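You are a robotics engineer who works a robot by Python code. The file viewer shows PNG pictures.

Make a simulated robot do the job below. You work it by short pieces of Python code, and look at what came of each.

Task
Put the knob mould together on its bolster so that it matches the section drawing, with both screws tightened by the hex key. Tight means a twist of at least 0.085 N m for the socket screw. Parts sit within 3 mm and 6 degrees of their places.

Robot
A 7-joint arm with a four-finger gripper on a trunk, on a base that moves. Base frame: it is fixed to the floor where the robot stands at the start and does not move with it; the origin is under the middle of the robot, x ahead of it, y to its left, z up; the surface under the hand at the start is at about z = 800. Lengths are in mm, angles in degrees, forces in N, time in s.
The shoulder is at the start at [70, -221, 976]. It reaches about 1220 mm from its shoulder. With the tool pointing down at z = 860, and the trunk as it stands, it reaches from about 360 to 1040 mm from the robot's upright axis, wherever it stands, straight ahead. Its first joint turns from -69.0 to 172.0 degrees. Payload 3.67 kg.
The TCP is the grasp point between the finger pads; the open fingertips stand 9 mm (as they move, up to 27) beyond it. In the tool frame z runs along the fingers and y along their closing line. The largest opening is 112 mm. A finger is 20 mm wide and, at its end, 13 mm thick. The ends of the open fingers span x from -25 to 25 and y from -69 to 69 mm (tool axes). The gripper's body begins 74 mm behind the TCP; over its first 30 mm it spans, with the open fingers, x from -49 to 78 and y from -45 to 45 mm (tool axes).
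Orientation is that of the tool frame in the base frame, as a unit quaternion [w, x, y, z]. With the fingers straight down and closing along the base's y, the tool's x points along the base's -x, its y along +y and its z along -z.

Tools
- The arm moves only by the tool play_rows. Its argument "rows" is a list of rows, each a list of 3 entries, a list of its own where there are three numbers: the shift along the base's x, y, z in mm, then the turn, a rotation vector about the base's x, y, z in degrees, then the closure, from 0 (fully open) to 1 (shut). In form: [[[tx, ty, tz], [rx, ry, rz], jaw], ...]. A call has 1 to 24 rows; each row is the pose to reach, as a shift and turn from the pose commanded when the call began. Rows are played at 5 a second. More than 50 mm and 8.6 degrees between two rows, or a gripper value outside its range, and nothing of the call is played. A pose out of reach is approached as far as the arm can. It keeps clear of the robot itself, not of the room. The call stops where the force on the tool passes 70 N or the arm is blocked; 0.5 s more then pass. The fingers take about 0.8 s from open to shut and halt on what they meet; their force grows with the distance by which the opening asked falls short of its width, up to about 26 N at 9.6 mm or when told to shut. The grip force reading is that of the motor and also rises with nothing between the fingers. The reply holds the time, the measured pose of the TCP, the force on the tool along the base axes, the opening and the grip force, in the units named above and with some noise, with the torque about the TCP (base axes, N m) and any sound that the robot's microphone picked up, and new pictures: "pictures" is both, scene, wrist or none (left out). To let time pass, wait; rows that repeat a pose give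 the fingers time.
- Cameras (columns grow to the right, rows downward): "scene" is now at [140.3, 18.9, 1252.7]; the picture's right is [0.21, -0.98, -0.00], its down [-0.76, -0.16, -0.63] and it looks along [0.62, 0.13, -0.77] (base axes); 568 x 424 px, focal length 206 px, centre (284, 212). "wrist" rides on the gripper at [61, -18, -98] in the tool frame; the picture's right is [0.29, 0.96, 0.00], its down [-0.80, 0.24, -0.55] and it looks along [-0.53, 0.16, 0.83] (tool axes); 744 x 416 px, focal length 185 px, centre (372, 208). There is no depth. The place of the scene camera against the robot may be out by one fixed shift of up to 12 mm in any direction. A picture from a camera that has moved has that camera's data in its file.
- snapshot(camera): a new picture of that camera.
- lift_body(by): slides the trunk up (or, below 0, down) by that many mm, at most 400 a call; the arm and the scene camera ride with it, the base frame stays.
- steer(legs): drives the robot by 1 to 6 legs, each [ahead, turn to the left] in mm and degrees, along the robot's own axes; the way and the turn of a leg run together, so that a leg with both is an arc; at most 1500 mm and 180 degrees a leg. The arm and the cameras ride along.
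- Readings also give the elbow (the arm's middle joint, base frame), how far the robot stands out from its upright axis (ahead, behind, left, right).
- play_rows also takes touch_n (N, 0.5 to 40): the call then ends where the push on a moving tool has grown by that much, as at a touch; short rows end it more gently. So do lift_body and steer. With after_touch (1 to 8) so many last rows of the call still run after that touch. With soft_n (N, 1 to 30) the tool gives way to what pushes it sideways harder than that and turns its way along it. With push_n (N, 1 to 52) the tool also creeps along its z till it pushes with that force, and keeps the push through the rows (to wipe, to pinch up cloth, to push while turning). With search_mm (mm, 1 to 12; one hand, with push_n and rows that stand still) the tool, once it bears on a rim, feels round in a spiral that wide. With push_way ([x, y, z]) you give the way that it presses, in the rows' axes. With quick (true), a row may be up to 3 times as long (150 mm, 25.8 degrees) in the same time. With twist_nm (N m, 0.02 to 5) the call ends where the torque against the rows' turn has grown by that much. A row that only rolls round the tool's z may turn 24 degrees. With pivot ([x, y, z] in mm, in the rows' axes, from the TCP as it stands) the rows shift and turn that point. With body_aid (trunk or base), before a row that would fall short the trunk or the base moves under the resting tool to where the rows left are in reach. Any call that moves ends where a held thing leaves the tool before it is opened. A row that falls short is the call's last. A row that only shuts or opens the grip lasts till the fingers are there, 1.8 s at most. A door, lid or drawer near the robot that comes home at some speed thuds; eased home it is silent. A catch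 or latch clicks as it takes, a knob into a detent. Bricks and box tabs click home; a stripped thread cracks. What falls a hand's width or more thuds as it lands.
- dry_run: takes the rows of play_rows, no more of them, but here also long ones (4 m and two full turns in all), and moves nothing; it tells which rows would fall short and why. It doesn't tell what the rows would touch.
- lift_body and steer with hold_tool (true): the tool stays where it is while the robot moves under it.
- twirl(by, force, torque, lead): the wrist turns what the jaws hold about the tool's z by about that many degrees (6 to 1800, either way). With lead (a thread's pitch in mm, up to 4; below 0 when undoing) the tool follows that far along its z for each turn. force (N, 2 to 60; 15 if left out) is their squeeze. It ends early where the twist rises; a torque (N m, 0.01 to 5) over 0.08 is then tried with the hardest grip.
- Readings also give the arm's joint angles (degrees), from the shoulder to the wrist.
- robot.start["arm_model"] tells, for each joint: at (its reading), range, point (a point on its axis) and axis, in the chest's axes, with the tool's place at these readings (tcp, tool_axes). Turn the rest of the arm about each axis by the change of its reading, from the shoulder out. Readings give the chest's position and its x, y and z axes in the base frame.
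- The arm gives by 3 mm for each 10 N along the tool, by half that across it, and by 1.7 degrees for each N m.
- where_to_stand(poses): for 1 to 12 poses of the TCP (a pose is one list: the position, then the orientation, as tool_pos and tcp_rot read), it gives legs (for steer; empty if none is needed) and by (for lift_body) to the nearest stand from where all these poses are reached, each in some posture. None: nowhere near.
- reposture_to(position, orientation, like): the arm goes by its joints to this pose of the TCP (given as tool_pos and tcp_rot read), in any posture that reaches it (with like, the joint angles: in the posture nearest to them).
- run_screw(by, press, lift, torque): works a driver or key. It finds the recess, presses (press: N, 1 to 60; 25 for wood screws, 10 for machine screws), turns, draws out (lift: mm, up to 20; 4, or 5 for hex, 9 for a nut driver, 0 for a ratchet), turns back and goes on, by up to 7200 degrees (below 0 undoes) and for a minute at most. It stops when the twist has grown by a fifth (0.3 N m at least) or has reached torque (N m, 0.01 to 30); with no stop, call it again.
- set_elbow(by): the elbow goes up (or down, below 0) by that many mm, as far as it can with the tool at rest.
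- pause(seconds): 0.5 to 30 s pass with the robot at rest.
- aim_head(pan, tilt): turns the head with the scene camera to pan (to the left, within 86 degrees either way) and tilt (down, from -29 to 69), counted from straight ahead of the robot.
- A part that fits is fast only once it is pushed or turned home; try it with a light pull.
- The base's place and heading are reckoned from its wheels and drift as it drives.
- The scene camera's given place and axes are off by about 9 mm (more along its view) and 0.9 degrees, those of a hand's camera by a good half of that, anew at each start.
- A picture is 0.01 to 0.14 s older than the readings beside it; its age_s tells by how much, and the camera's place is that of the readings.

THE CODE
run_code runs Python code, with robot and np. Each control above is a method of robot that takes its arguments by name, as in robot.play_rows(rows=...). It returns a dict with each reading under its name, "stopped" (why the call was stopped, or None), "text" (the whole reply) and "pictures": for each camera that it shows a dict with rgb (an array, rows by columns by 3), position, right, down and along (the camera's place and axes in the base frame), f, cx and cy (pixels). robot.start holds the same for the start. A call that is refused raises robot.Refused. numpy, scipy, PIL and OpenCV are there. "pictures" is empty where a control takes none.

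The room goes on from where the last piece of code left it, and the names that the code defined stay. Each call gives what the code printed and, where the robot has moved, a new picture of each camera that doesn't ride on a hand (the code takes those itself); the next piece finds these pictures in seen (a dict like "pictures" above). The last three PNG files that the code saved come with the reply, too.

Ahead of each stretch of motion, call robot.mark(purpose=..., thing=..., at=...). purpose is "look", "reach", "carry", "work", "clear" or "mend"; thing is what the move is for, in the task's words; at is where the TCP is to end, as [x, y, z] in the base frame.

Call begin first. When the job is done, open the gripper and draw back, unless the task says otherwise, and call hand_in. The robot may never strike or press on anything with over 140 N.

Request:
begin()

```text
The code runs in /workdir/runs/start0.
time: 0.0
tool_pos: [463.0, 276.0, 1151.8]
tcp_rot: [0.001, 0.0, 1.0, 0.0]
wrist_force: [-0.3, -0.9, -0.1]
torque: [0.01, -0.01, -0.03]
grip_width: 112.1
grasp_force: 0.1
joint angles: [126.1, 1.3, 100.0, 92.0, 126.8, 97.6, -83.4]
elbow: [487.4, -197.3, 1285.7]
trunk travel left (down, up): [-424.0, 416.0]
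robot x, y, heading: [-1.9, 0.2, 0.0]
stands out: [573.0, 280.0, 354.0, 300.0]
chest position: [-0.2, 0.8, 975.3]
chest axes: [[1.0, 0.0, -0.0002], [0.0, 1.0, 0.0001], [0.0002, -0.0001, 1.0]]
head pan, tilt: [12.0, 50.7]
at 0 s; pictures: scene
```

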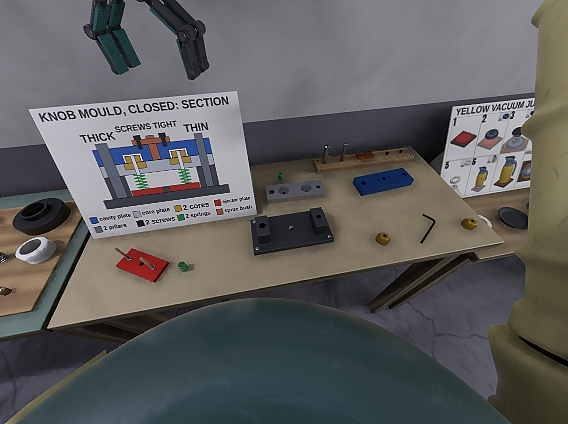

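```python
from PIL import Image
import cv2, json
print(robot.start.keys())
print(robot.start['arm_model'])
s=robot.snapshot(camera='scene'); w=robot.snapshot(camera='wrist')
S0=s['pictures']['scene']; W0=w['pictures']['wrist']
print({k:v for k,v in S0.items() if k!='rgb'})
print({k:v for k,v in W0.items() if k!='rgb'})
def crop(p,box,sc,name):
    im=Image.fromarray(p['rgb'] if isinstance(p,dict) else p).crop(box)
    im=im.resize((int(im.width*sc),int(im.height*sc)),Image.LANCZOS); im.save(name)
crop(S0,(20,80,270,250),5,'a.png')
crop(S0,(230,130,500,270),5,'b.png')
crop(W0,(0,0,744,416),2,'c.png')
```

```text
dict_keys(['stopped', 'text', 'time', 'tool_pos', 'tcp_rot', 'wrist_force', 'torque', 'grip_width', 'grasp_force', 'joint angles', 'elbow', 'trunk travel left (down, up)', 'robot x, y, heading', 'stands out', 'chest position', 'chest axes', 'head pan, tilt', 'pictures', 'arm_model'])
{'at': [126.13, 1.27, 100.02, 91.98, 126.82, 97.63, -83.42], 'range': [[-66.0, 170.0], [-23.0, 147.0], [-147.0, 147.0], [2.0, 144.0], [-164.0, 164.0], [-115.0, 115.0], [-172.0, 172.0]], 'point': [[69.8, -136.1, 0.1], [69.8, -221.4, 0.1], [195.8, -224.8, 92.1], [486.6, -196.9, 312.3], [498.6, -45.2, 354.5], [461.8, 276.2, 397.8], [461.8, 276.2, 342.8]], 'axis': [[0.0, -1.0, 0.0001], [0.5897, -0.0001, -0.8076], [0.8074, -0.0221, 0.5896], [-0.5838, -0.1739, 0.793], [-0.1129, 0.9847, 0.1329], [-0.9935, -0.1138, -0.0007], [0.0007, 0.0002, -1.0]], 'slides': [False, False, False, False, False, False, False], 'tcp': [462.0, 276.2, 176.3], 'tool_axes': [[-1.0, 0.0008, -0.0007], [0.0008, 1.0, 0.0002], [0.0007, 0.0002, -1.0]]}
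{'position': array([ 140.3,   18.9, 1252.7]), 'right': array([ 2.073e-01, -9.783e-01, -1.000e-04]), 'down': array([-0.7568, -0.1603, -0.6337]), 'along': array([ 0.62  ,  0.1314, -0.7735]), 'f': 206.4, 'cx': 284.0, 'cy': 212.0, 'age_s': 0.028}
{'position': array([ 401.2,  257.8, 1250.6]), 'right': array([-0.2871,  0.9579,  0.0011]), 'down': array([0.7973, 0.2383, 0.5545]), 'along': array([ 0.531 ,  0.1601, -0.8321]), 'f': 185.2, 'cx': 372.0, 'cy': 208.0, 'age_s': 0.015}
at 0 s; pictures: a.png, b.png, c.png
```

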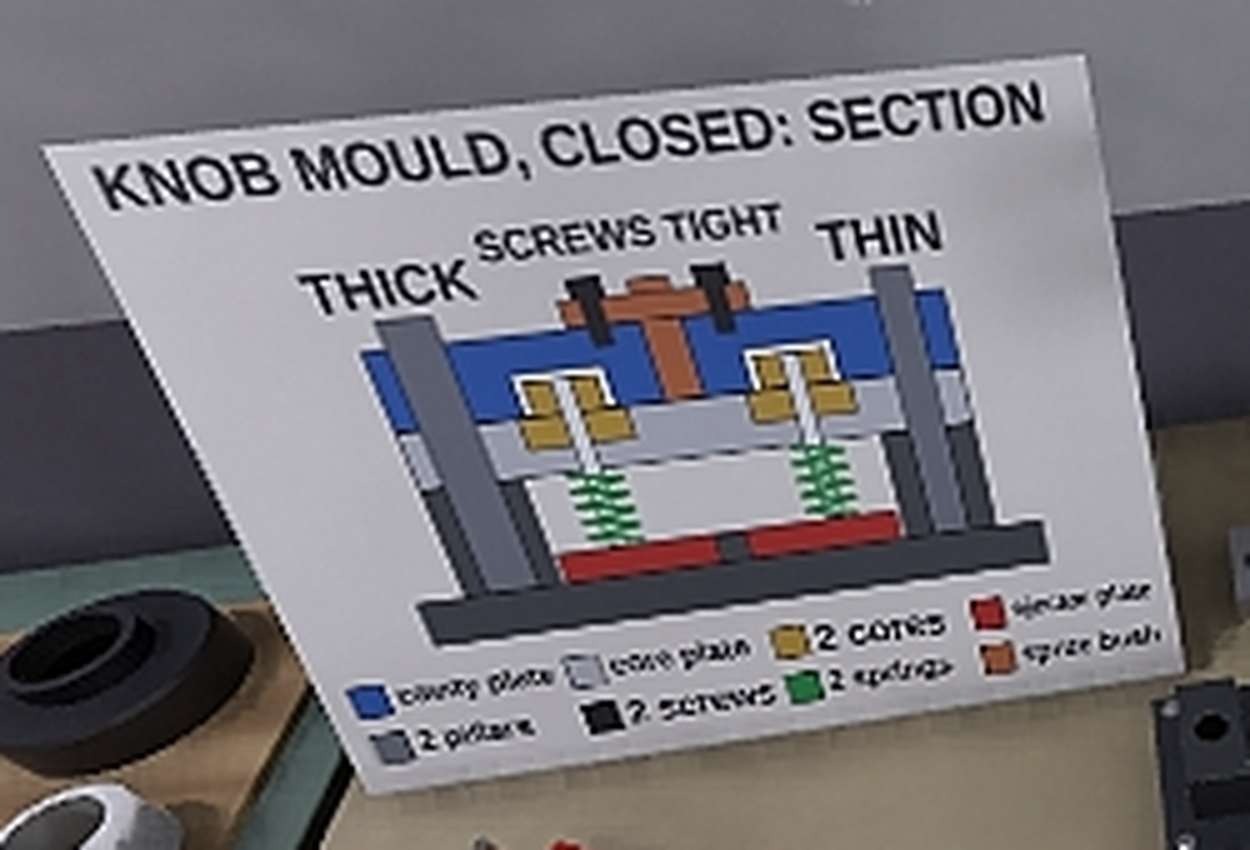

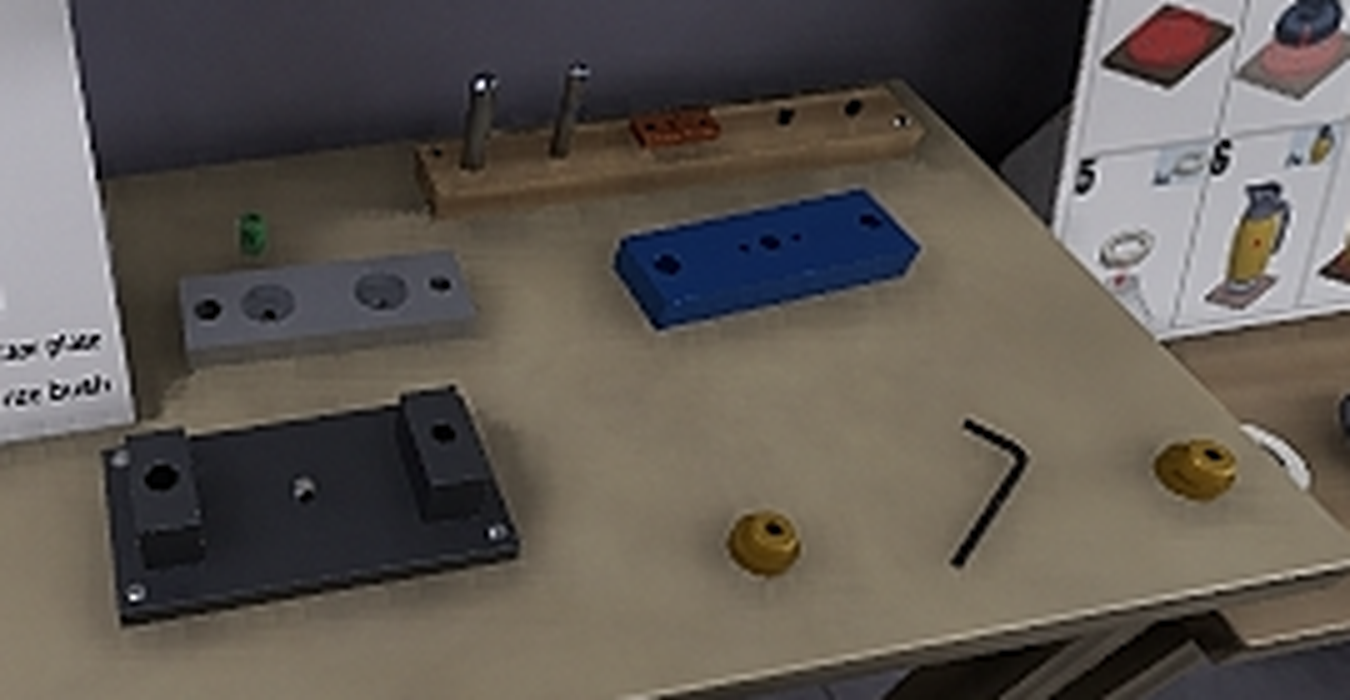

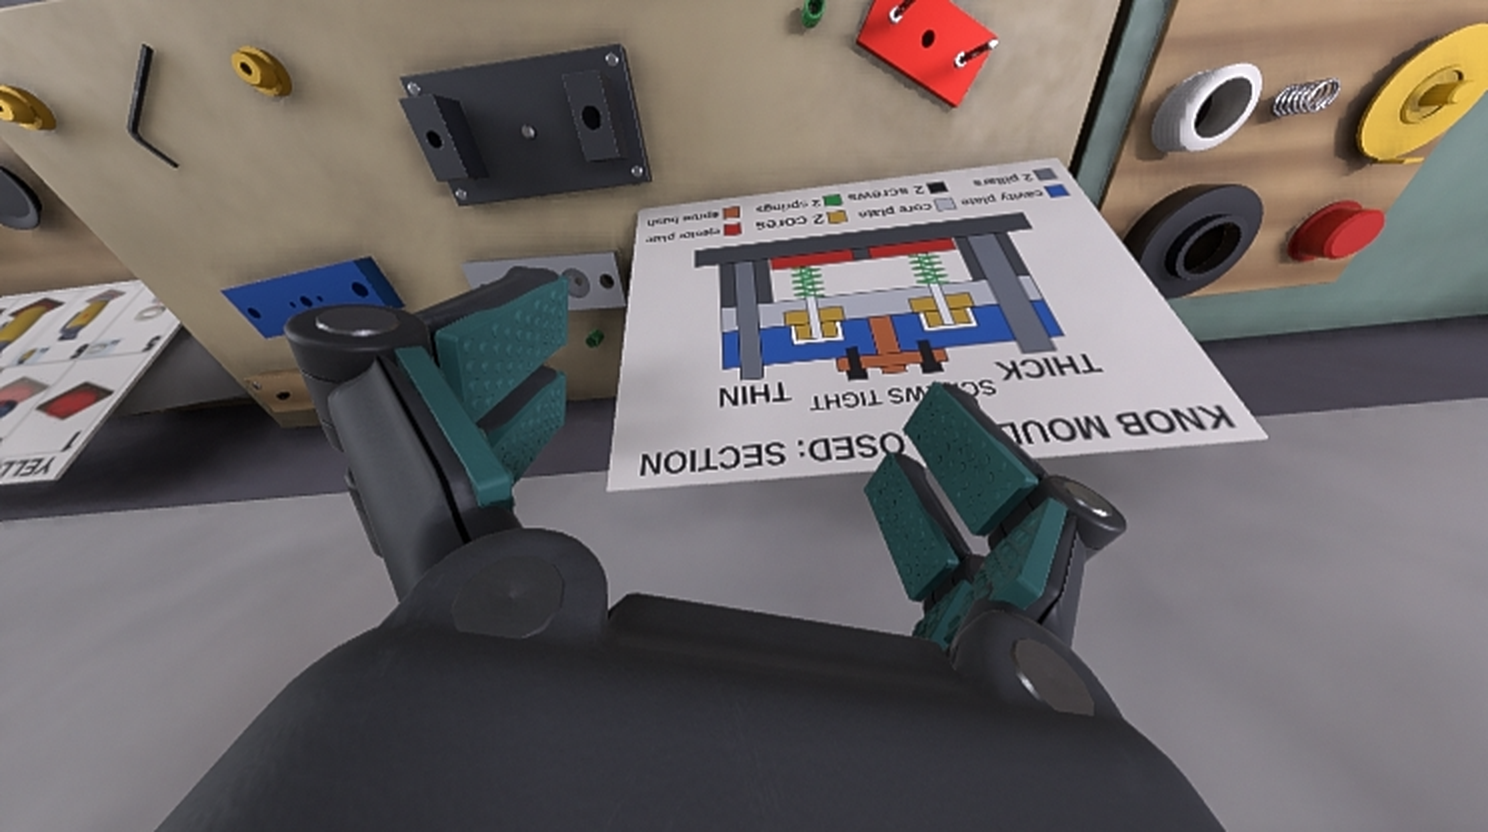

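```python
from scipy.spatial.transform import Rotation as Rot
from scipy.optimize import least_squares
def avg(cam,n=6):
    ps=[robot.snapshot(camera=cam) for i in range(n)]
    p=dict(ps[-1]['pictures'][cam])
    p['rgb']=np.clip(np.mean([q['pictures'][cam]['rgb'].astype(float) for q in ps],0)+0.5,0,255).astype(np.uint8)
    for k in ('position','right','down','along'):
        p[k]=np.mean([q['pictures'][cam][k] for q in ps],0)
    if 'tool_pos' in ps[0]:
        p['tool_pos']=np.mean([q['tool_pos'] for q in ps],0); p['tcp_rot']=np.array(ps[-1]['tcp_rot'])
    return p
print(s.keys()); print(s['text'])
def ray(p,u,v):
    d=p['along']+p['right']*(u-p['cx'])/p['f']+p['down']*(v-p['cy'])/p['f']
    return np.array(p['position']),d/np.linalg.norm(d)
def onz(p,u,v,z):
    o,d=ray(p,u,v); return o+d*(z-o[2])/d[2]
def proj(p,X):
    D=np.asarray(X,float)-p['position']; a=D@p['along']
    return np.stack([p['cx']+p['f']*(D@p['right'])/a,p['cy']+p['f']*(D@p['down'])/a],-1)
def tri(obs):
    A=np.zeros((3,3));b=np.zeros(3)
    for p,u,v in obs:
        o,d=ray(p,u,v); M=np.eye(3)-np.outer(d,d); A+=M;b+=M@o
    X=np.linalg.solve(A,b)
    return X,[np.round(proj(p,X)-[u,v],1) for p,u,v in obs]
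S0=avg('scene',10); W0=avg('wrist',10)
Image.fromarray(W0['rgb']).crop((300,70,640,250)).rotate(180).resize((1700,900),Image.LANCZOS).save('a.png')
crop(W0,(0,0,340,220),5,'b.png')
crop(S0,(100,190,350,300),6,'c.png')
```

```text
dict_keys(['stopped', 'text', 'taken', 'pictures'])
taken
at 0 s; pictures: a.png, b.png, c.png
```

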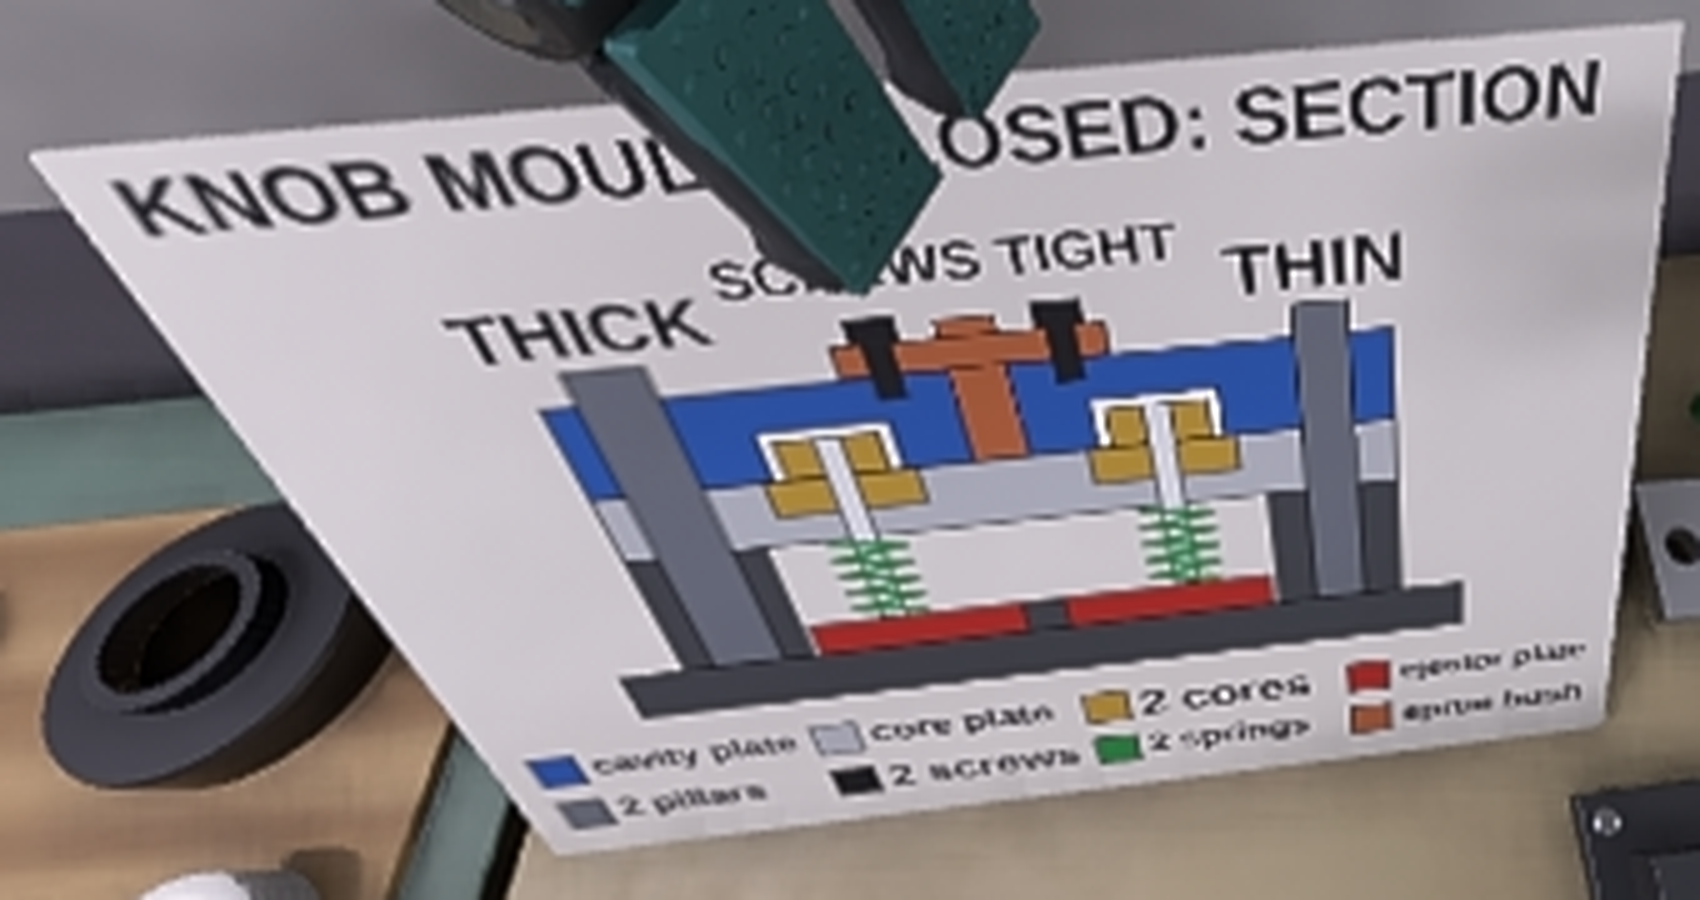

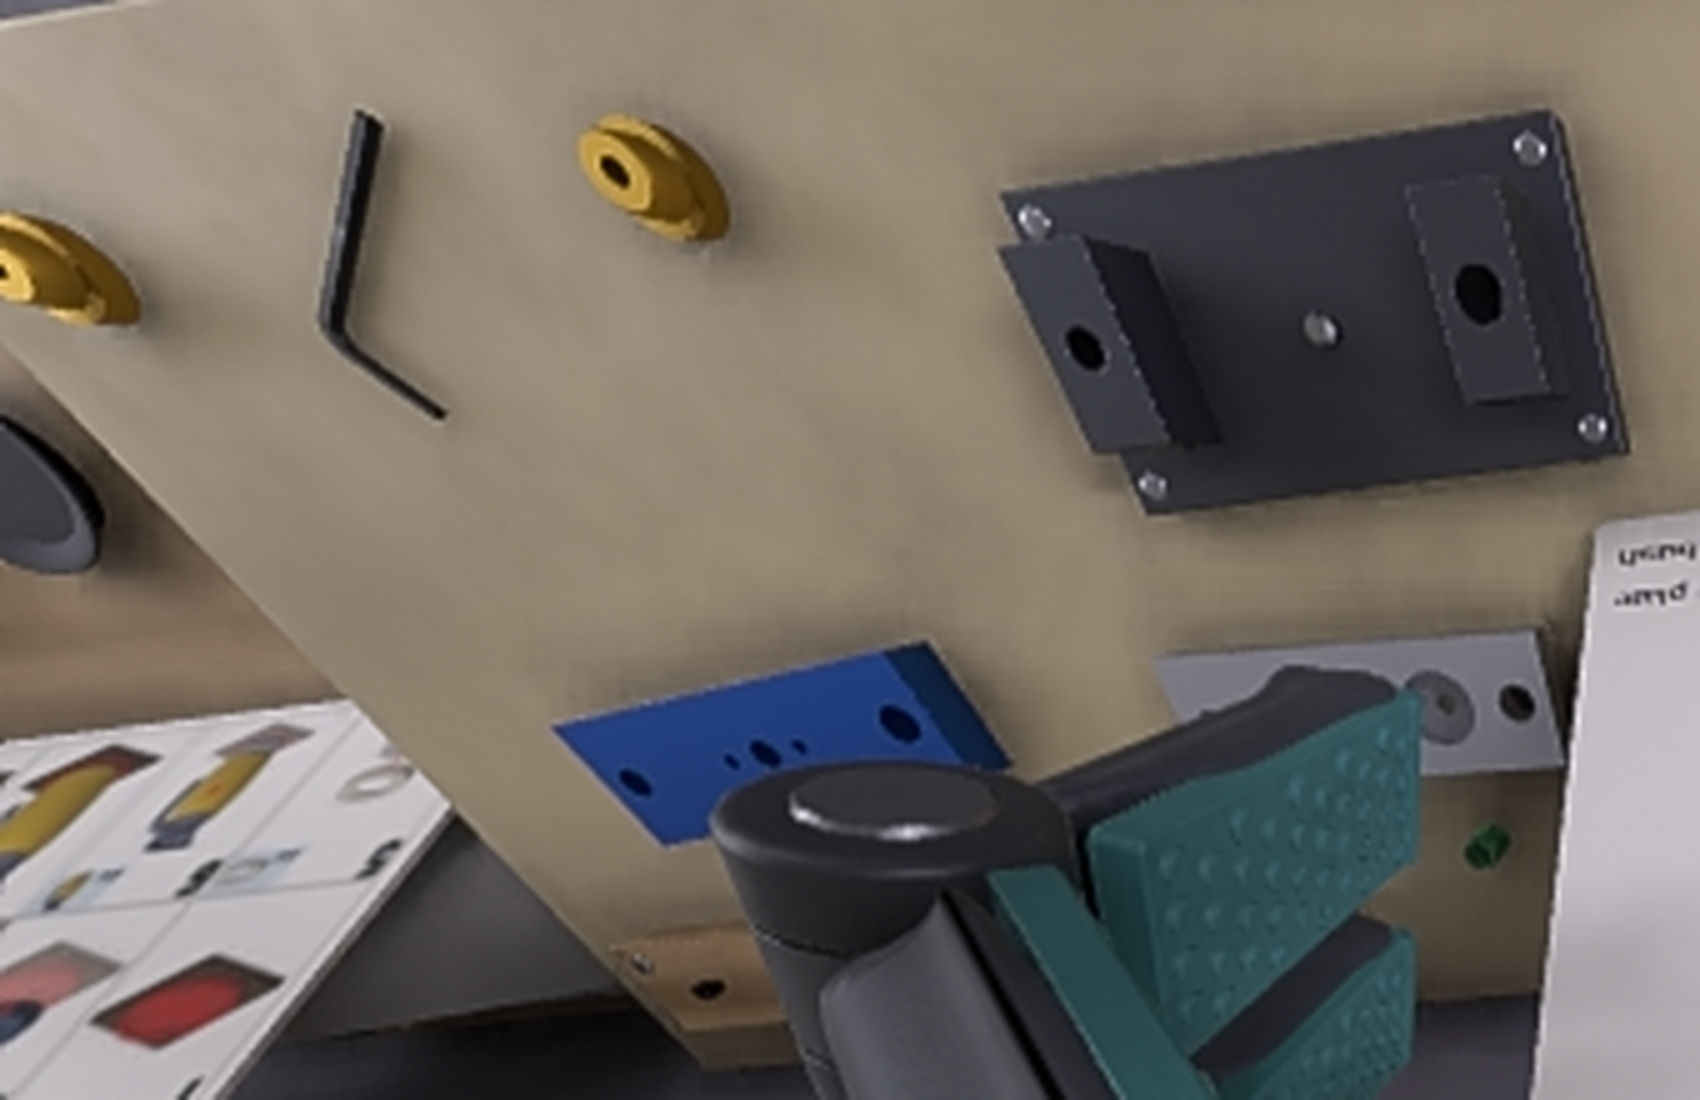

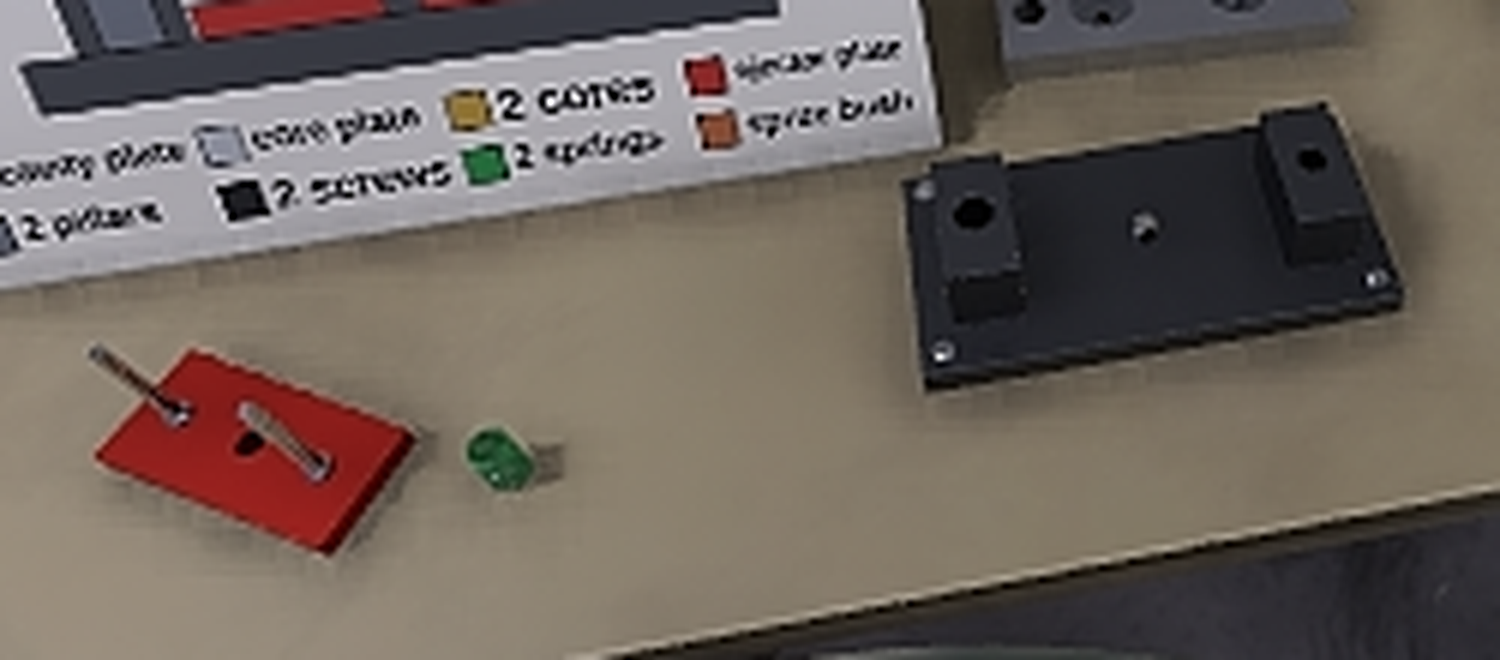

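```python
def sb(u,v): return (S0,230+u/5,130+v/5)
def sc_(u,v): return (S0,100+u/6,190+v/6)
def sa(u,v): return (S0,20+u/5,80+v/5)
def wb(u,v): return (W0,u/5,v/5)
def wa(u,v): return (W0,640-u/5,250-v/5)
def wc(u,v): return (W0,u/2,v/2)
F={'holeL':[sc_(973,213),wb(1479,293)],'holeR':[sc_(1311,159),wb(1085,348)],'pin':[sc_(1143,222),wb(1319,327)],
'bNL':[sc_(943,351),wb(1529,147)],'bNR':[sc_(1377,278),wb(1033,219)],'bFL':[sc_(924,190),wb(1592,427)],
'core1':[sb(773,528),wb(614,172)],'keyend':[sb(957,564),wb(368,117)],'keytip':[sb(966,424),wb(443,414)],'keyc':[sb(1023,456),wb(330,330)],
'blL':[sb(666,264),wb(899,722)],'blR':[sb(870,220),wb(633,781)],'blC':[sb(769,242),wb(764,752)],'grL':[sb(207,309),wb(1517,703)],
'spr2':[sb(252,232),wb(1487,845)],'screw2':[sb(853,106),wb(708,988)],'redC':[sc_(248,443),wc(928,39)],'redFL':[sc_(192,349),wc(957,107)],'redFR':[sc_(409,430),wc(858,36)],
'pTL':[sa(42,146),wa(28,153)],'pTR':[sa(1085,56),wa(1683,20)],'pBL':[sa(368,794),wa(556,855)],'pBR':[sa(1183,668),wa(1603,722)]}
P0={}
for k,o in F.items():
    X,e=tri(o); P0[k]=X; print(k,X.round(1),e)
for k,(o,z) in {'spr1':(sc_(500,460),815),'core2':(sb(1213,455),825),'grR':(sb(441,284),820),'pil1b':(sb(473,165),825),'pil2b':(sb(561,153),825),'bush':(sb(675,122),833),'screw1':(sb(786,116),830),'tableNR':((S0,503,241),800),'tableNL':((S0,48,328),800)}.items():
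    print(k,onz(*o,z).round(1))
src=np.float32([wa(28,153)[1:],wa(1683,20)[1:],wa(1603,722)[1:],wa(556,855)[1:]])-0.5
Wd=np.linalg.norm(P0['pTL']-P0['pTR']);Hd=np.linalg.norm(P0['pTL']-P0['pBL']);print(Wd,Hd)
k=4
H=cv2.getPerspectiveTransform(src,np.float32([[0,0],[Wd*k,0],[Wd*k,Hd*k],[0,Hd*k]]))
Image.fromarray(cv2.warpPerspective(W0['rgb'],H,(int(Wd*k),int(Hd*k)),flags=cv2.INTER_CUBIC)).save('a.png')
crop(S0,(70,0,220,90),8,'b.png')
crop(S0,(300,135,425,200),12,'c.png')
```

```text
holeL [403.5 127.3 860.7] [array([-0.3,  0.2]), array([-0.4,  0.3])]
holeR [456.3   1.7 861.9] [array([-0.2,  0.2]), array([-0.4,  0.2])]
pin [429.9  64.9 836. ] [array([-0.4,  0.3]), array([-0.6,  0.3])]
bNL [359.9 129.8 828.1] [array([-0.3,  0.2]), array([-0.4,  0.3])]
bNR [427.5 -31.9 828.8] [array([-0.3,  0.2]), array([-0.6,  0.3])]
bFL [432.3 160.2 828.4] [array([-0.4,  0.2]), array([-0.5,  0.3])]
core1 [ 454.3 -160.8  832.8] [array([-0.3,  0.3]), array([-0.7,  0.2])]
keyend [ 464.7 -254.3  814.2] [array([-0.5,  0.4]), array([-1.2,  0.2])]
keytip [ 559.2 -277.2  812.6] [array([-0.7,  0.6]), array([-1.7,  0.4])]
keyc [ 538.7 -299.2  816.5] [array([-0.8,  0.6]), array([-1.9,  0.4])]
blL [ 626.7 -113.8  838. ] [array([-0.5,  0.5]), array([-1. ,  0.5])]
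blR [ 690.3 -235.3  839.1] [array([-0.7,  0.7]), array([-1.5,  0.6])]
blC [ 658.3 -174.2  838.6] [array([-0.5,  0.6]), array([-1.1,  0.5])]
grL [543.2 142.4 830.5] [array([-0.4,  0.3]), array([-0.6,  0.3])]
spr2 [616.7 132.9 826.9] [array([-0.5,  0.4]), array([-0.8,  0.5])]
screw2 [ 801.1 -237.6  844.9] [array([-0.8,  0.9]), array([-1.7,  0.9])]
redC [272.3 377.4 819.8] [array([-1.2,  0.2]), array([-1.5,  0.9])]
redFL [303.3 426.3 818.6] [array([-1.5,  0.2]), array([-1.8,  0.9])]
redFR [288.4 320.  822. ] [array([-1.4,  0.4]), array([-1.7,  1.1])]
pTL [ 441.6  602.  1068.2] [array([-2.6, -1.2]), array([-4.5, -0.8])]
pTR [ 601.1  221.7 1070.6] [array([ 0.2, -0.3]), array([ 0.3, -0.3])]
pBL [308.1 542.1 814.9] [array([-2.1,  0.1]), array([-2.6,  0.9])]
pBR [467.  164.6 818.2] [array([-0.3,  0.2]), array([-0.4,  0.2])]
spr1 [288.4 282.1 815. ]
core2 [ 554.8 -391.9  825. ]
grR [604.5  12.  820. ]
pil1b [717.2   3.1 825. ]
pil2b [742.5 -53.7 825. ]
bush [ 782.2 -127.3  833. ]
screw1 [ 809.8 -203.6  830. ]
tableNR [ 525.3 -468.7  800. ]
tableNL [123.3 483.8 800. ]
412.4148031733289 292.5290093852348
at 0 s; pictures: a.png, b.png, c.png
```

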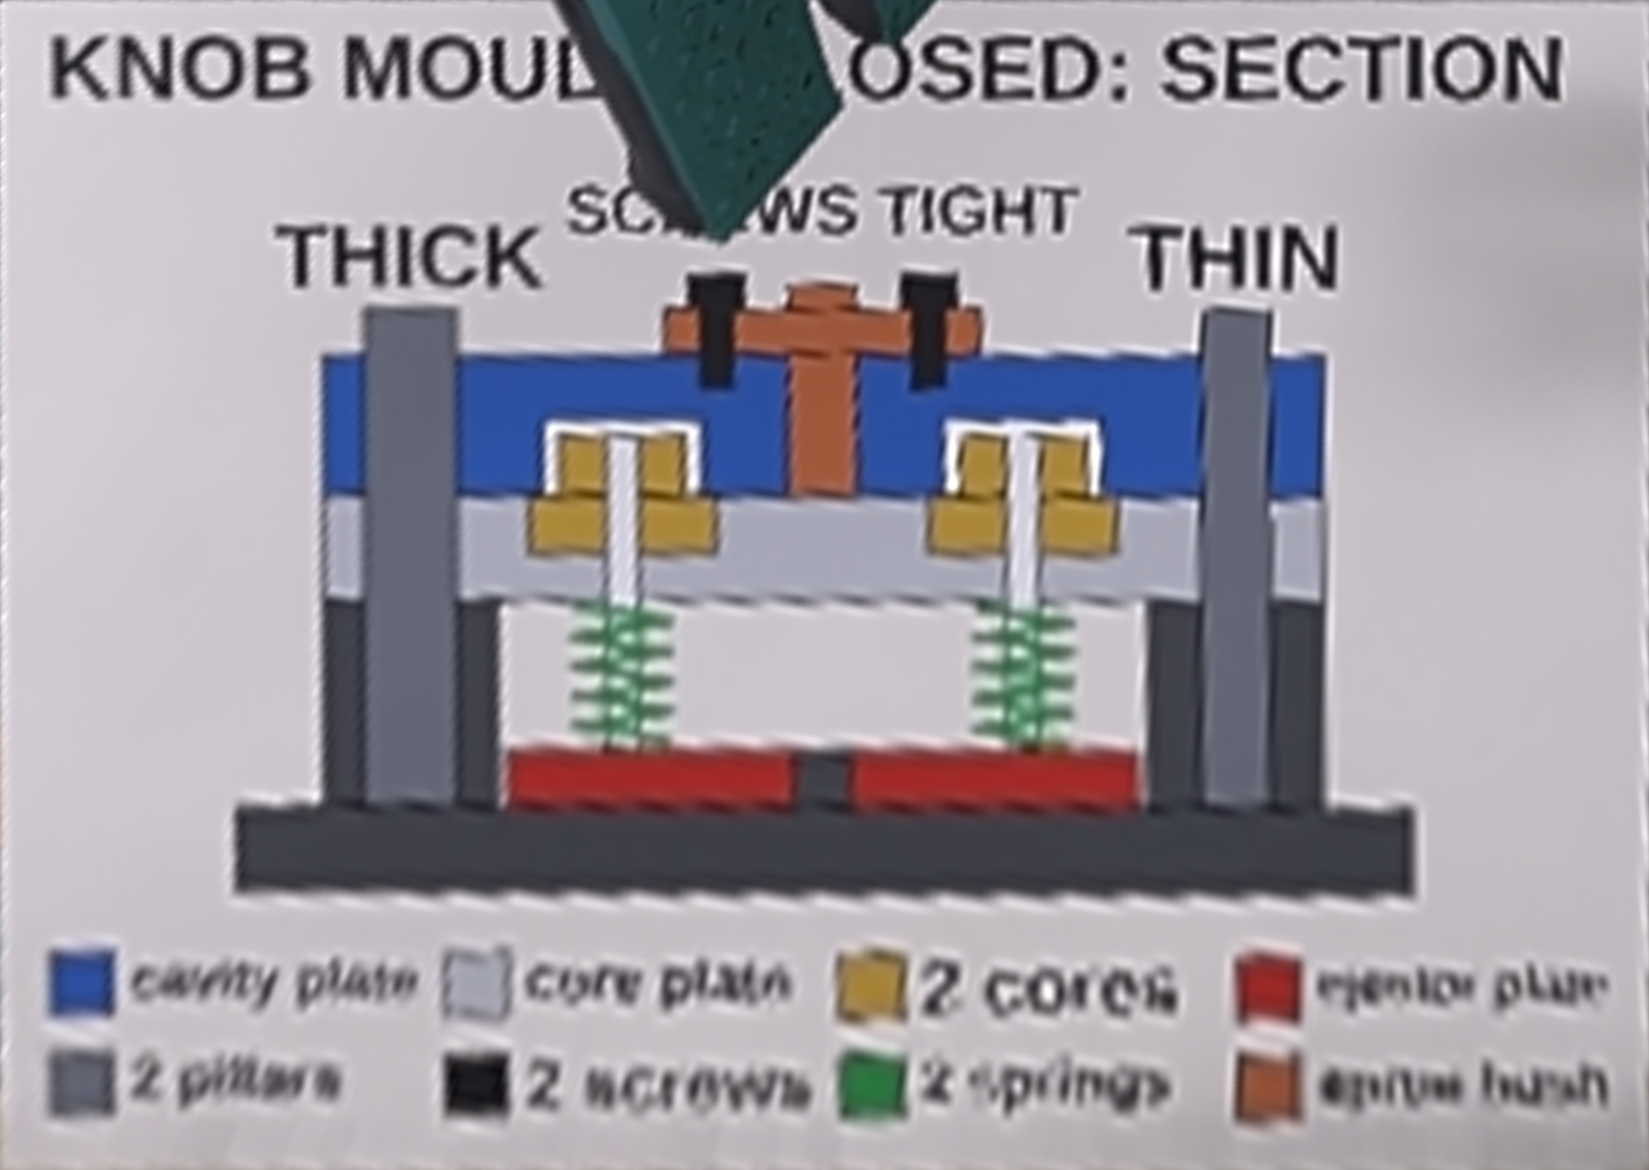

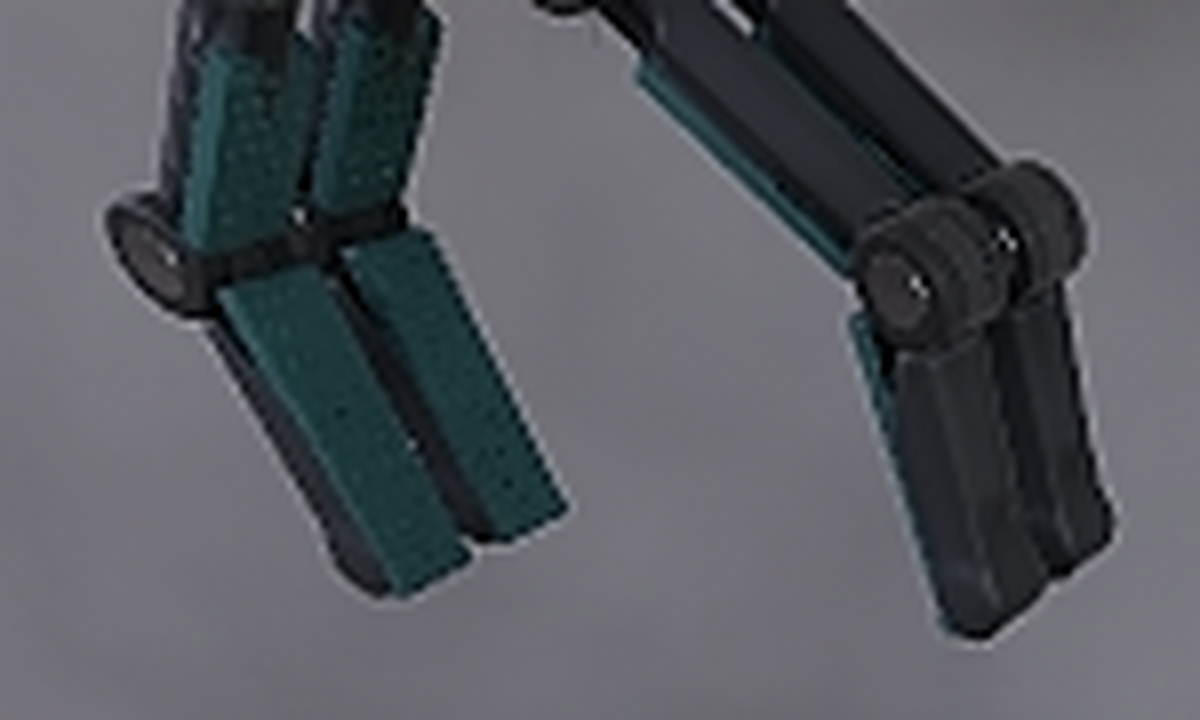

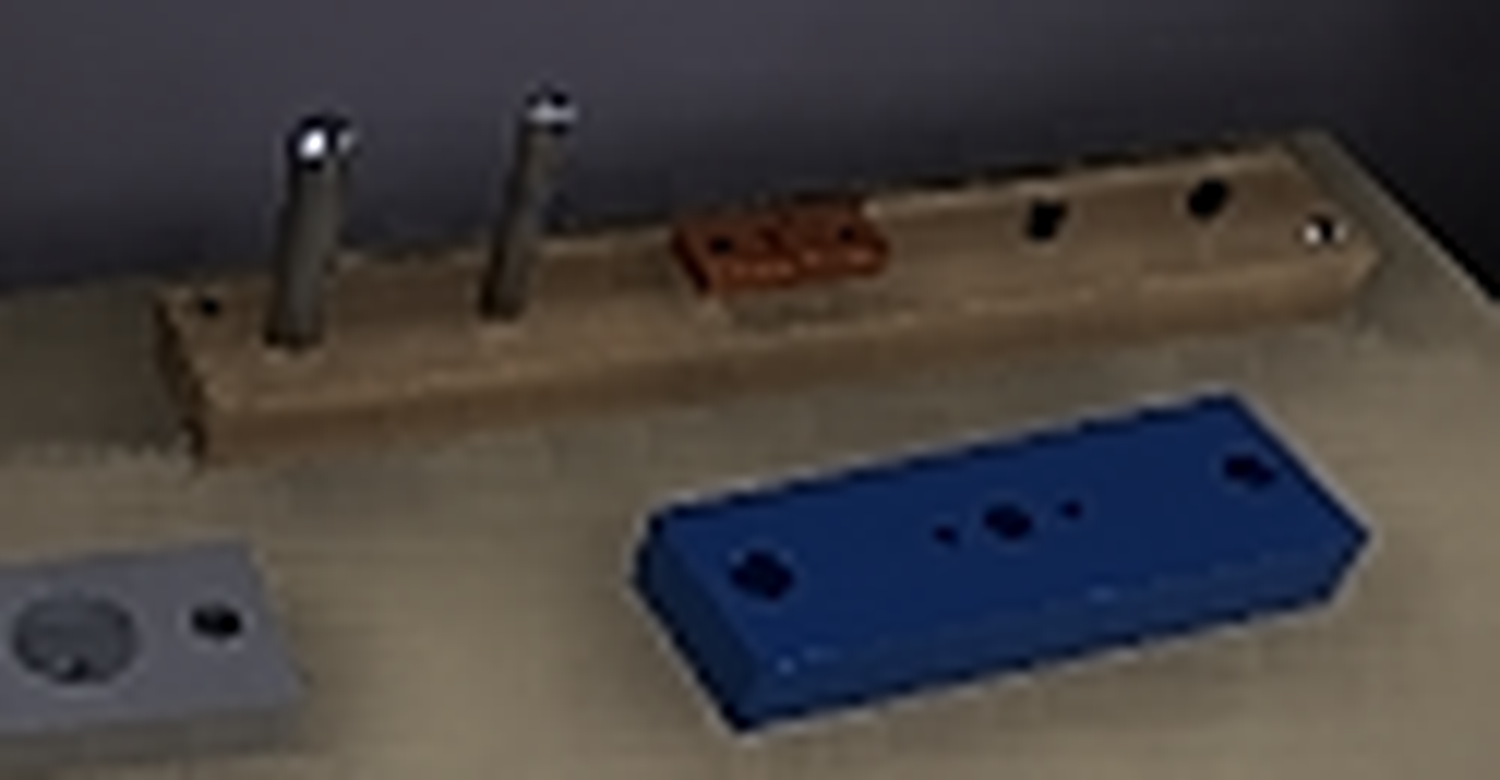

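```python
def q2R(q): return Rot.from_quat([q[1],q[2],q[3],q[0]])
def R2q(R): x=R.as_quat(); return [float(x[3]),float(x[0]),float(x[1]),float(x[2])]
RD=Rot.from_matrix(np.diag([-1.,1,-1]))
def Ryaw(a): return Rot.from_euler('z',a,degrees=True)*RD
last=robot.start
def cur(): return np.array(last['tool_pos']),q2R(last['tcp_rot'])
def dry(poses):
    p,R=cur()
    rows=[[list(map(float,np.array(P)-p)),list(map(float,(Q*R.inv()).as_rotvec(degrees=True))),0.3] for P,Q in poses]
    return robot.dry_run(rows=rows)['text']
print(dry([([272,377,950],Ryaw(-98)),([272,377,825],Ryaw(-98)),([272,377,900],Ryaw(-98)),([430,65,900],Ryaw(-67)),([430,65,840],Ryaw(-67)),([288,282,900],Ryaw(-67)),([288,282,835],Ryaw(-67)),([617,133,900],Ryaw(-67)),([617,133,835],Ryaw(-67)),([800,-240,850],Ryaw(-67)),([555,-392,835],Ryaw(-67))]))
p,R=cur()
Wt={'position':R.inv().apply(W0['position']-p),**{k:R.inv().apply(W0[k]) for k in('right','down','along')},'f':W0['f'],'cx':372,'cy':208}
print(Wt)
for (u,v),y in [((1420/5,690/5),-56),((1418/5,862/5),-56),((1412/5,932/5),-56),((1412/5,1055/5),-56),((1132/5,835/5),-56),(wa(862,295)[1:],56),(wa(941,180)[1:],56),(wa(977,120)[1:],56),(wa(1041,27)[1:],56)]:
    o,d=ray(Wt,u,v); print((o+d*(y-o[1])/d[1]).round(1))
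for i in range(4):
    q=robot.snapshot(camera='wrist')['pictures']['wrist']; print(q['position'],q['along'],q['right'])
crop(W0,(200,120,300,260),9,'a.png');crop(W0,(420,180,570,320),9,'b.png')
```

```text
every row is in reach
{'position': array([ 61.6022766 , -18.2       , -98.92340228]), 'right': array([ 0.28709723,  0.9579    , -0.0016742 ]), 'down': array([-0.7984074 ,  0.2383    , -0.55290429]), 'along': array([-0.52933474,  0.1601    ,  0.83316033]), 'f': 185.2, 'cx': 372, 'cy': 208}
[ 25.9 -56.    3.4]
[  5.1 -56.    4.7]
[ -4.1 -56.    3.6]
[-24.4 -56.    5.2]
[ 27.8 -56.  -42.9]
[25.5 56.   4.6]
[ 6.5 56.   5.2]
[-4.  56.   4.5]
[-23.8  56.    5. ]
[ 401.2  257.8 1250.6] [ 0.531   0.1601 -0.8321] [-0.2871  0.9579  0.0011]
[ 401.2  257.8 1250.6] [ 0.531   0.1601 -0.8321] [-0.2871  0.9579  0.0011]
[ 401.2  257.8 1250.6] [ 0.531   0.1601 -0.8321] [-0.2871  0.9579  0.0011]
[ 401.2  257.8 1250.6] [ 0.531   0.1601 -0.8321] [-0.2871  0.9579  0.0011]
at 0 s; pictures: scene, a.png, b.png
```

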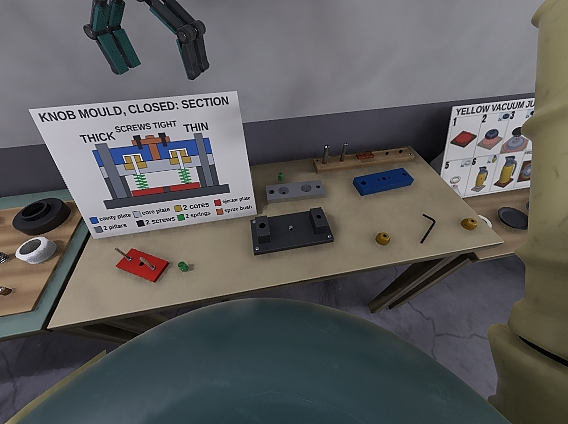

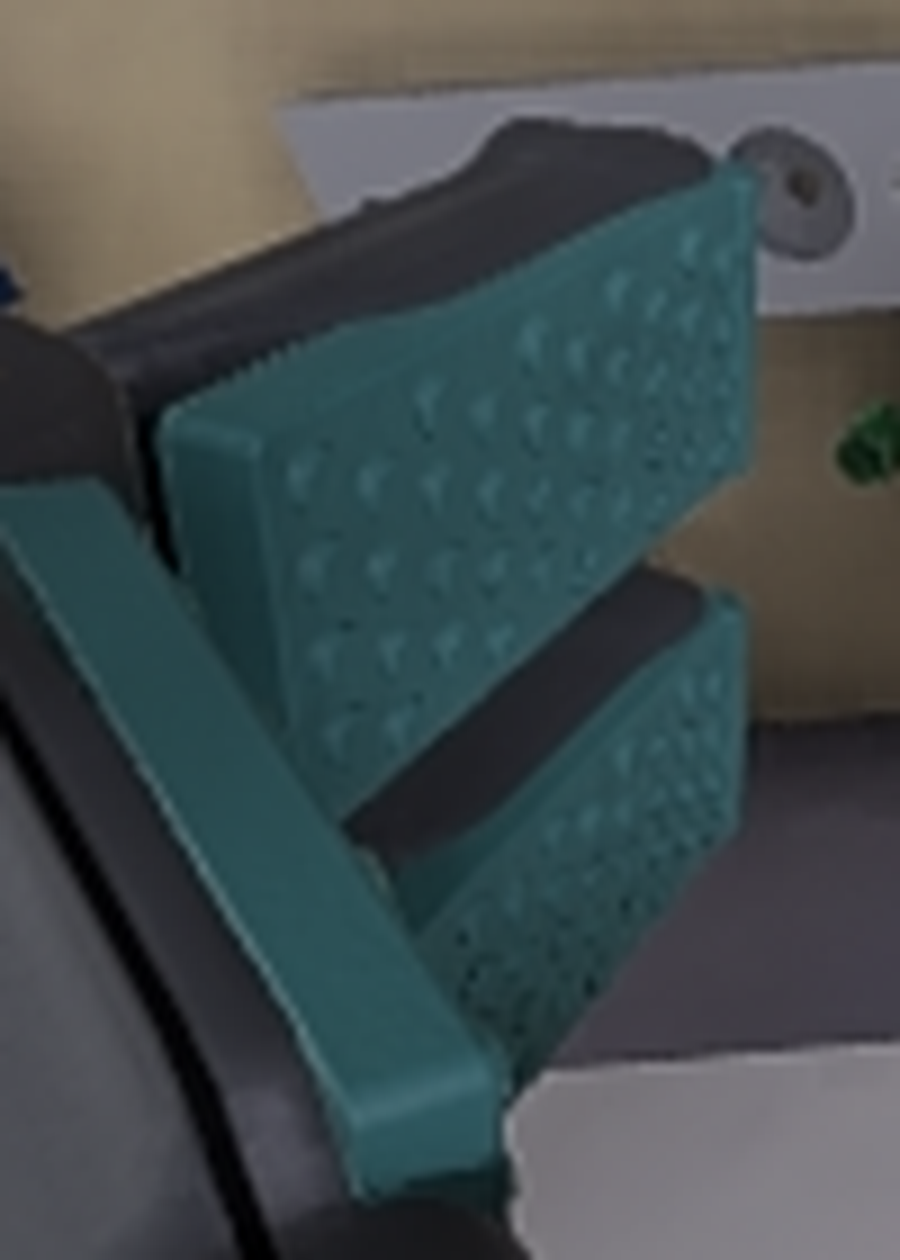

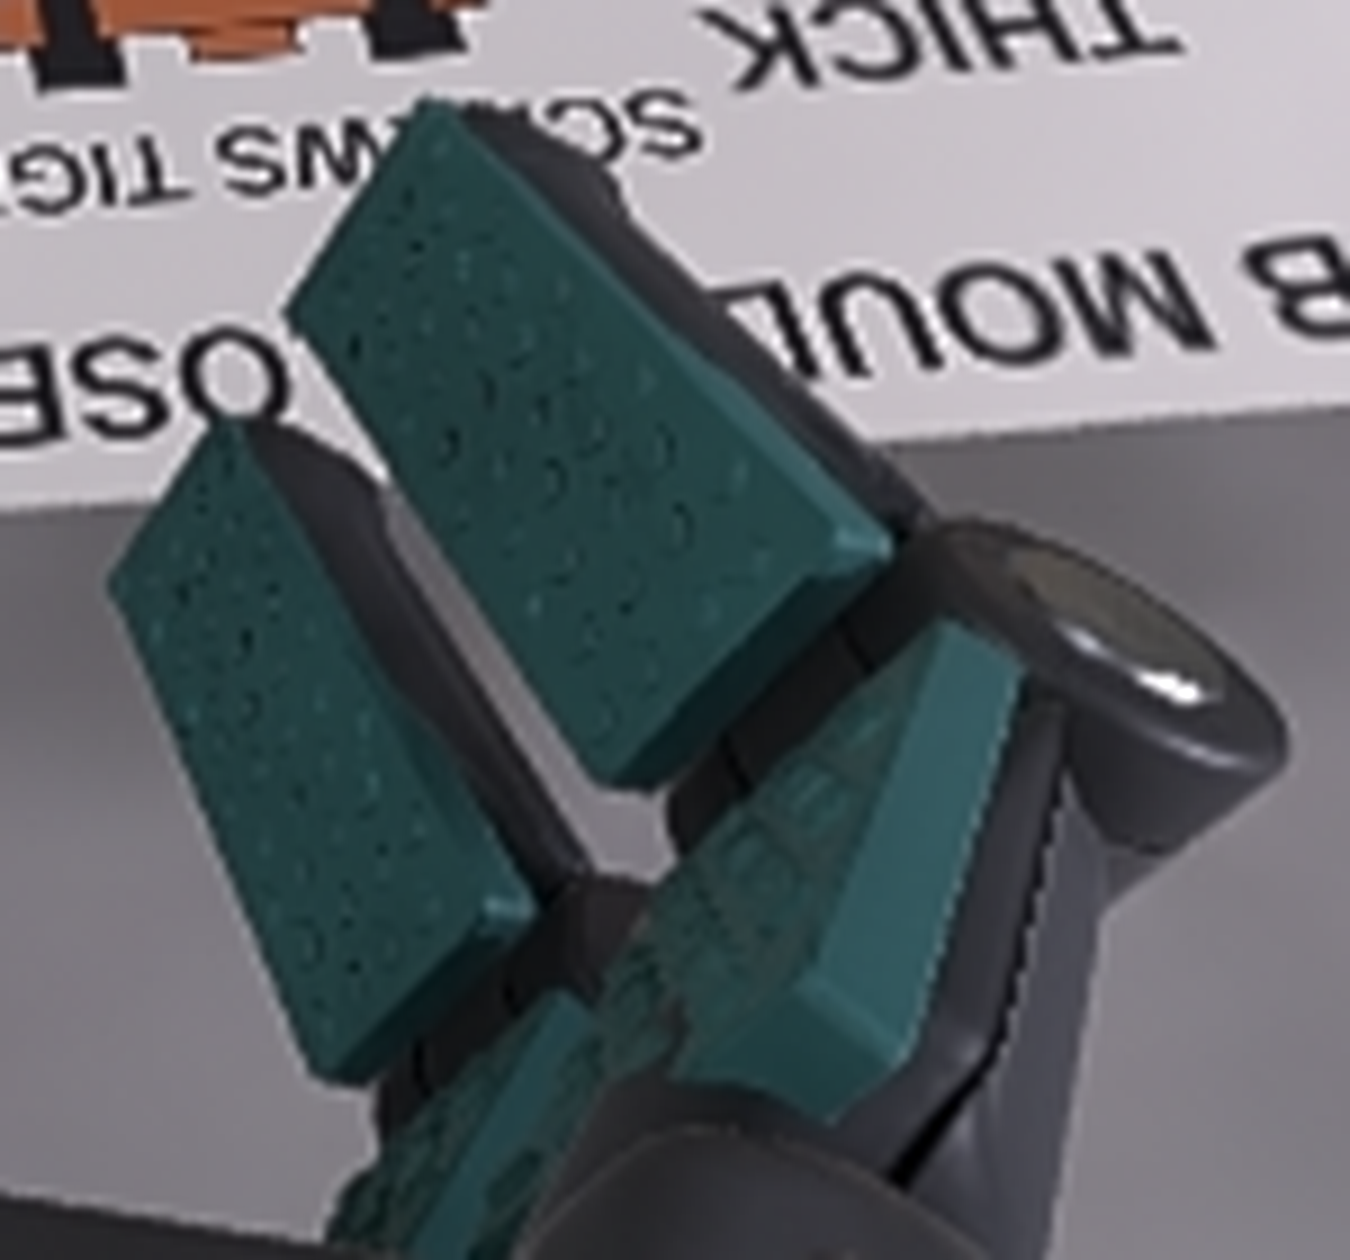

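```python
from scipy.spatial.transform import Slerp
LOG=[]; PIC={'W0':W0}
jaw_cmd=0.0
def J(w): return float(np.clip(1-w/112.,0,1))
def show(r):
    R=q2R(r['tcp_rot']); e=(R*RD.inv()).as_euler('zyx',degrees=True)
    print('t',r['time'],'pos',r['tool_pos'],'yaw/tilt',e.round(2),'F',r['wrist_force'],'T',r['torque'],'w',r['grip_width'],'g',r['grasp_force'],'stop:',r['stopped'])
    ex=[l for l in r['text'].split('\n') if l.split(':')[0] not in robot.start]
    if ex: print('   ',ex)
CMD=list(cur())
def play(poses,quiet=False,**kw):
    """poses: absolute commanded (pos,Rot,jaw)"""
    global last,jaw_cmd
    p,R=CMD
    rows=[[[float(x) for x in np.array(P)-p],[float(x) for x in (Q*R.inv()).as_rotvec(degrees=True)],float(j)] for P,Q,j in poses]
    r=robot.play_rows(rows=rows,**kw); last=r; LOG.append(r)
    jaw_cmd=poses[-1][2]
    if r['stopped'] or 'push_n' in kw or 'soft_n' in kw: CMD[:]=cur()
    else: CMD[:]=[np.array(poses[-1][0],float),poses[-1][1]]
    if not quiet: show(r)
    return r
def plan(pts,R=None,jaw=None,v=42,w=8.2,rad=40,rspan=(0,1),jspan=(0,1),ramp=2.0):
    P=[CMD[0]]+[np.array(x,float) for x in pts]; R0=CMD[1]; R=R if R is not None else R0; jaw=jaw_cmd if jaw is None else jaw
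    D=[P[0]]
    for i in range(1,len(P)-1):
        a,b=P[i]-P[i-1],P[i+1]-P[i]; la,lb=np.linalg.norm(a),np.linalg.norm(b)
        rr=rad[i-1] if hasattr(rad,'__len__') else rad
        A=P[i]-a/la*min(rr,la*(0.9 if i==1 else .5)); B=P[i]+b/lb*min(rr,lb*(0.9 if i==len(P)-2 else .5))
        D+=[(1-t)**2*A+2*t*(1-t)*P[i]+t*t*B for t in np.linspace(0,1,20)]
    D=np.array(D+[P[-1]]); s=np.r_[0,np.cumsum(np.linalg.norm(np.diff(D,axis=0),axis=1)+1e-9)]; L=s[-1]
    u=np.linspace(0,1,600); X=np.stack([np.interp(u*L,s,D[:,k]) for k in range(3)],1)
    rv=(R*R0.inv()).as_rotvec(degrees=True); fr=np.clip((u-rspan[0])/(rspan[1]-rspan[0]),0,1); fj=np.clip((u-jspan[0])/(jspan[1]-jspan[0]),0,1)
    c=np.r_[0,np.cumsum(np.maximum(np.diff(u)*L/v,np.diff(fr)*np.linalg.norm(rv)/w))]
    n=max(2,int(np.ceil(c[-1]+ramp)))
    while True:
        k=np.arange(n)+.5; sp=np.minimum(1,np.minimum(k,n-k)/ramp)
        if sp.sum()>=c[-1]: break
        n+=1
    uu=np.interp(np.cumsum(sp)/sp.sum()*c[-1],c,u)
    return [(np.array([np.interp(x,u,X[:,k]) for k in range(3)]),Rot.from_rotvec(rv*np.interp(x,u,fr),degrees=True)*R0,jaw_cmd+(jaw-jaw_cmd)*np.interp(x,u,fj)) for x in uu]
def go(pts,R=None,jaw=None,v=42,w=8.2,rad=40,rspan=(0,1),jspan=(0,1),ramp=2.0,**kw):
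    ps=plan(pts,R,jaw,v,w,rad,rspan,jspan,ramp)
    for i in range(0,len(ps),24):
        r=play(ps[i:i+24],**kw)
        if r['stopped']: break
    return r
HE=[]
def wp(name,n=4):
    p=avg('wrist',n); PIC[name]=p; p['w']=last['grip_width']
    P,R=cur(); M=np.stack([p['right'],p['down'],p['along']],1)
    HE.append((R.inv().apply(p['position']-P),R.inv()*Rot.from_matrix(M)))
    return p
CMD[1]=RD
robot.mark(purpose='reach',thing='ejector plate',at=[270,378,900])
r=go([[270,378,960],[270,378,900]],Ryaw(-98),J(84),rad=50,rspan=(0,.92))
print(r['text'])
p=wp('red1'); crop(p,(0,0,744,416),2.4,'a.png')
```

```text
t 4.4 pos [267.9, 377.8, 899.8] yaw/tilt [-9.811e+01  1.000e-02 -1.600e-01] F [0.2, 0.0, 0.6] T [-0.01, -0.02, 0.01] w 83.2 g 0.0 stop: None
    ["joints allow a turn about the tool's z of: [10.0, -220.0]"]
time: 4.4
tool_pos: [267.9, 377.8, 899.8]
tcp_rot: [0.001, 0.755, 0.655, -0.001]
wrist_force: [0.2, 0.0, 0.6]
torque: [-0.01, -0.02, 0.01]
grip_width: 83.2
grasp_force: 0.0
joint angles: [132.1, -16.9, 87.2, 107.8, 126.5, 65.6, 33.5]
elbow: [431.8, -35.1, 1298.5]
joints allow a turn about the tool's z of: [10.0, -220.0]
trunk travel left (down, up): [-424.0, 416.0]
robot x, y, heading: [-1.9, 0.2, 0.0]
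stands out: [529.0, 280.0, 468.0, 305.0]
chest position: [-0.2, 0.9, 975.5]
chest axes: [[1.0, 0.0, -0.0002], [0.0, 1.0, 0.0], [0.0002, 0.0, 1.0]]
head pan, tilt: [12.0, 50.7]
at 4 s; pictures: scene, a.png
```

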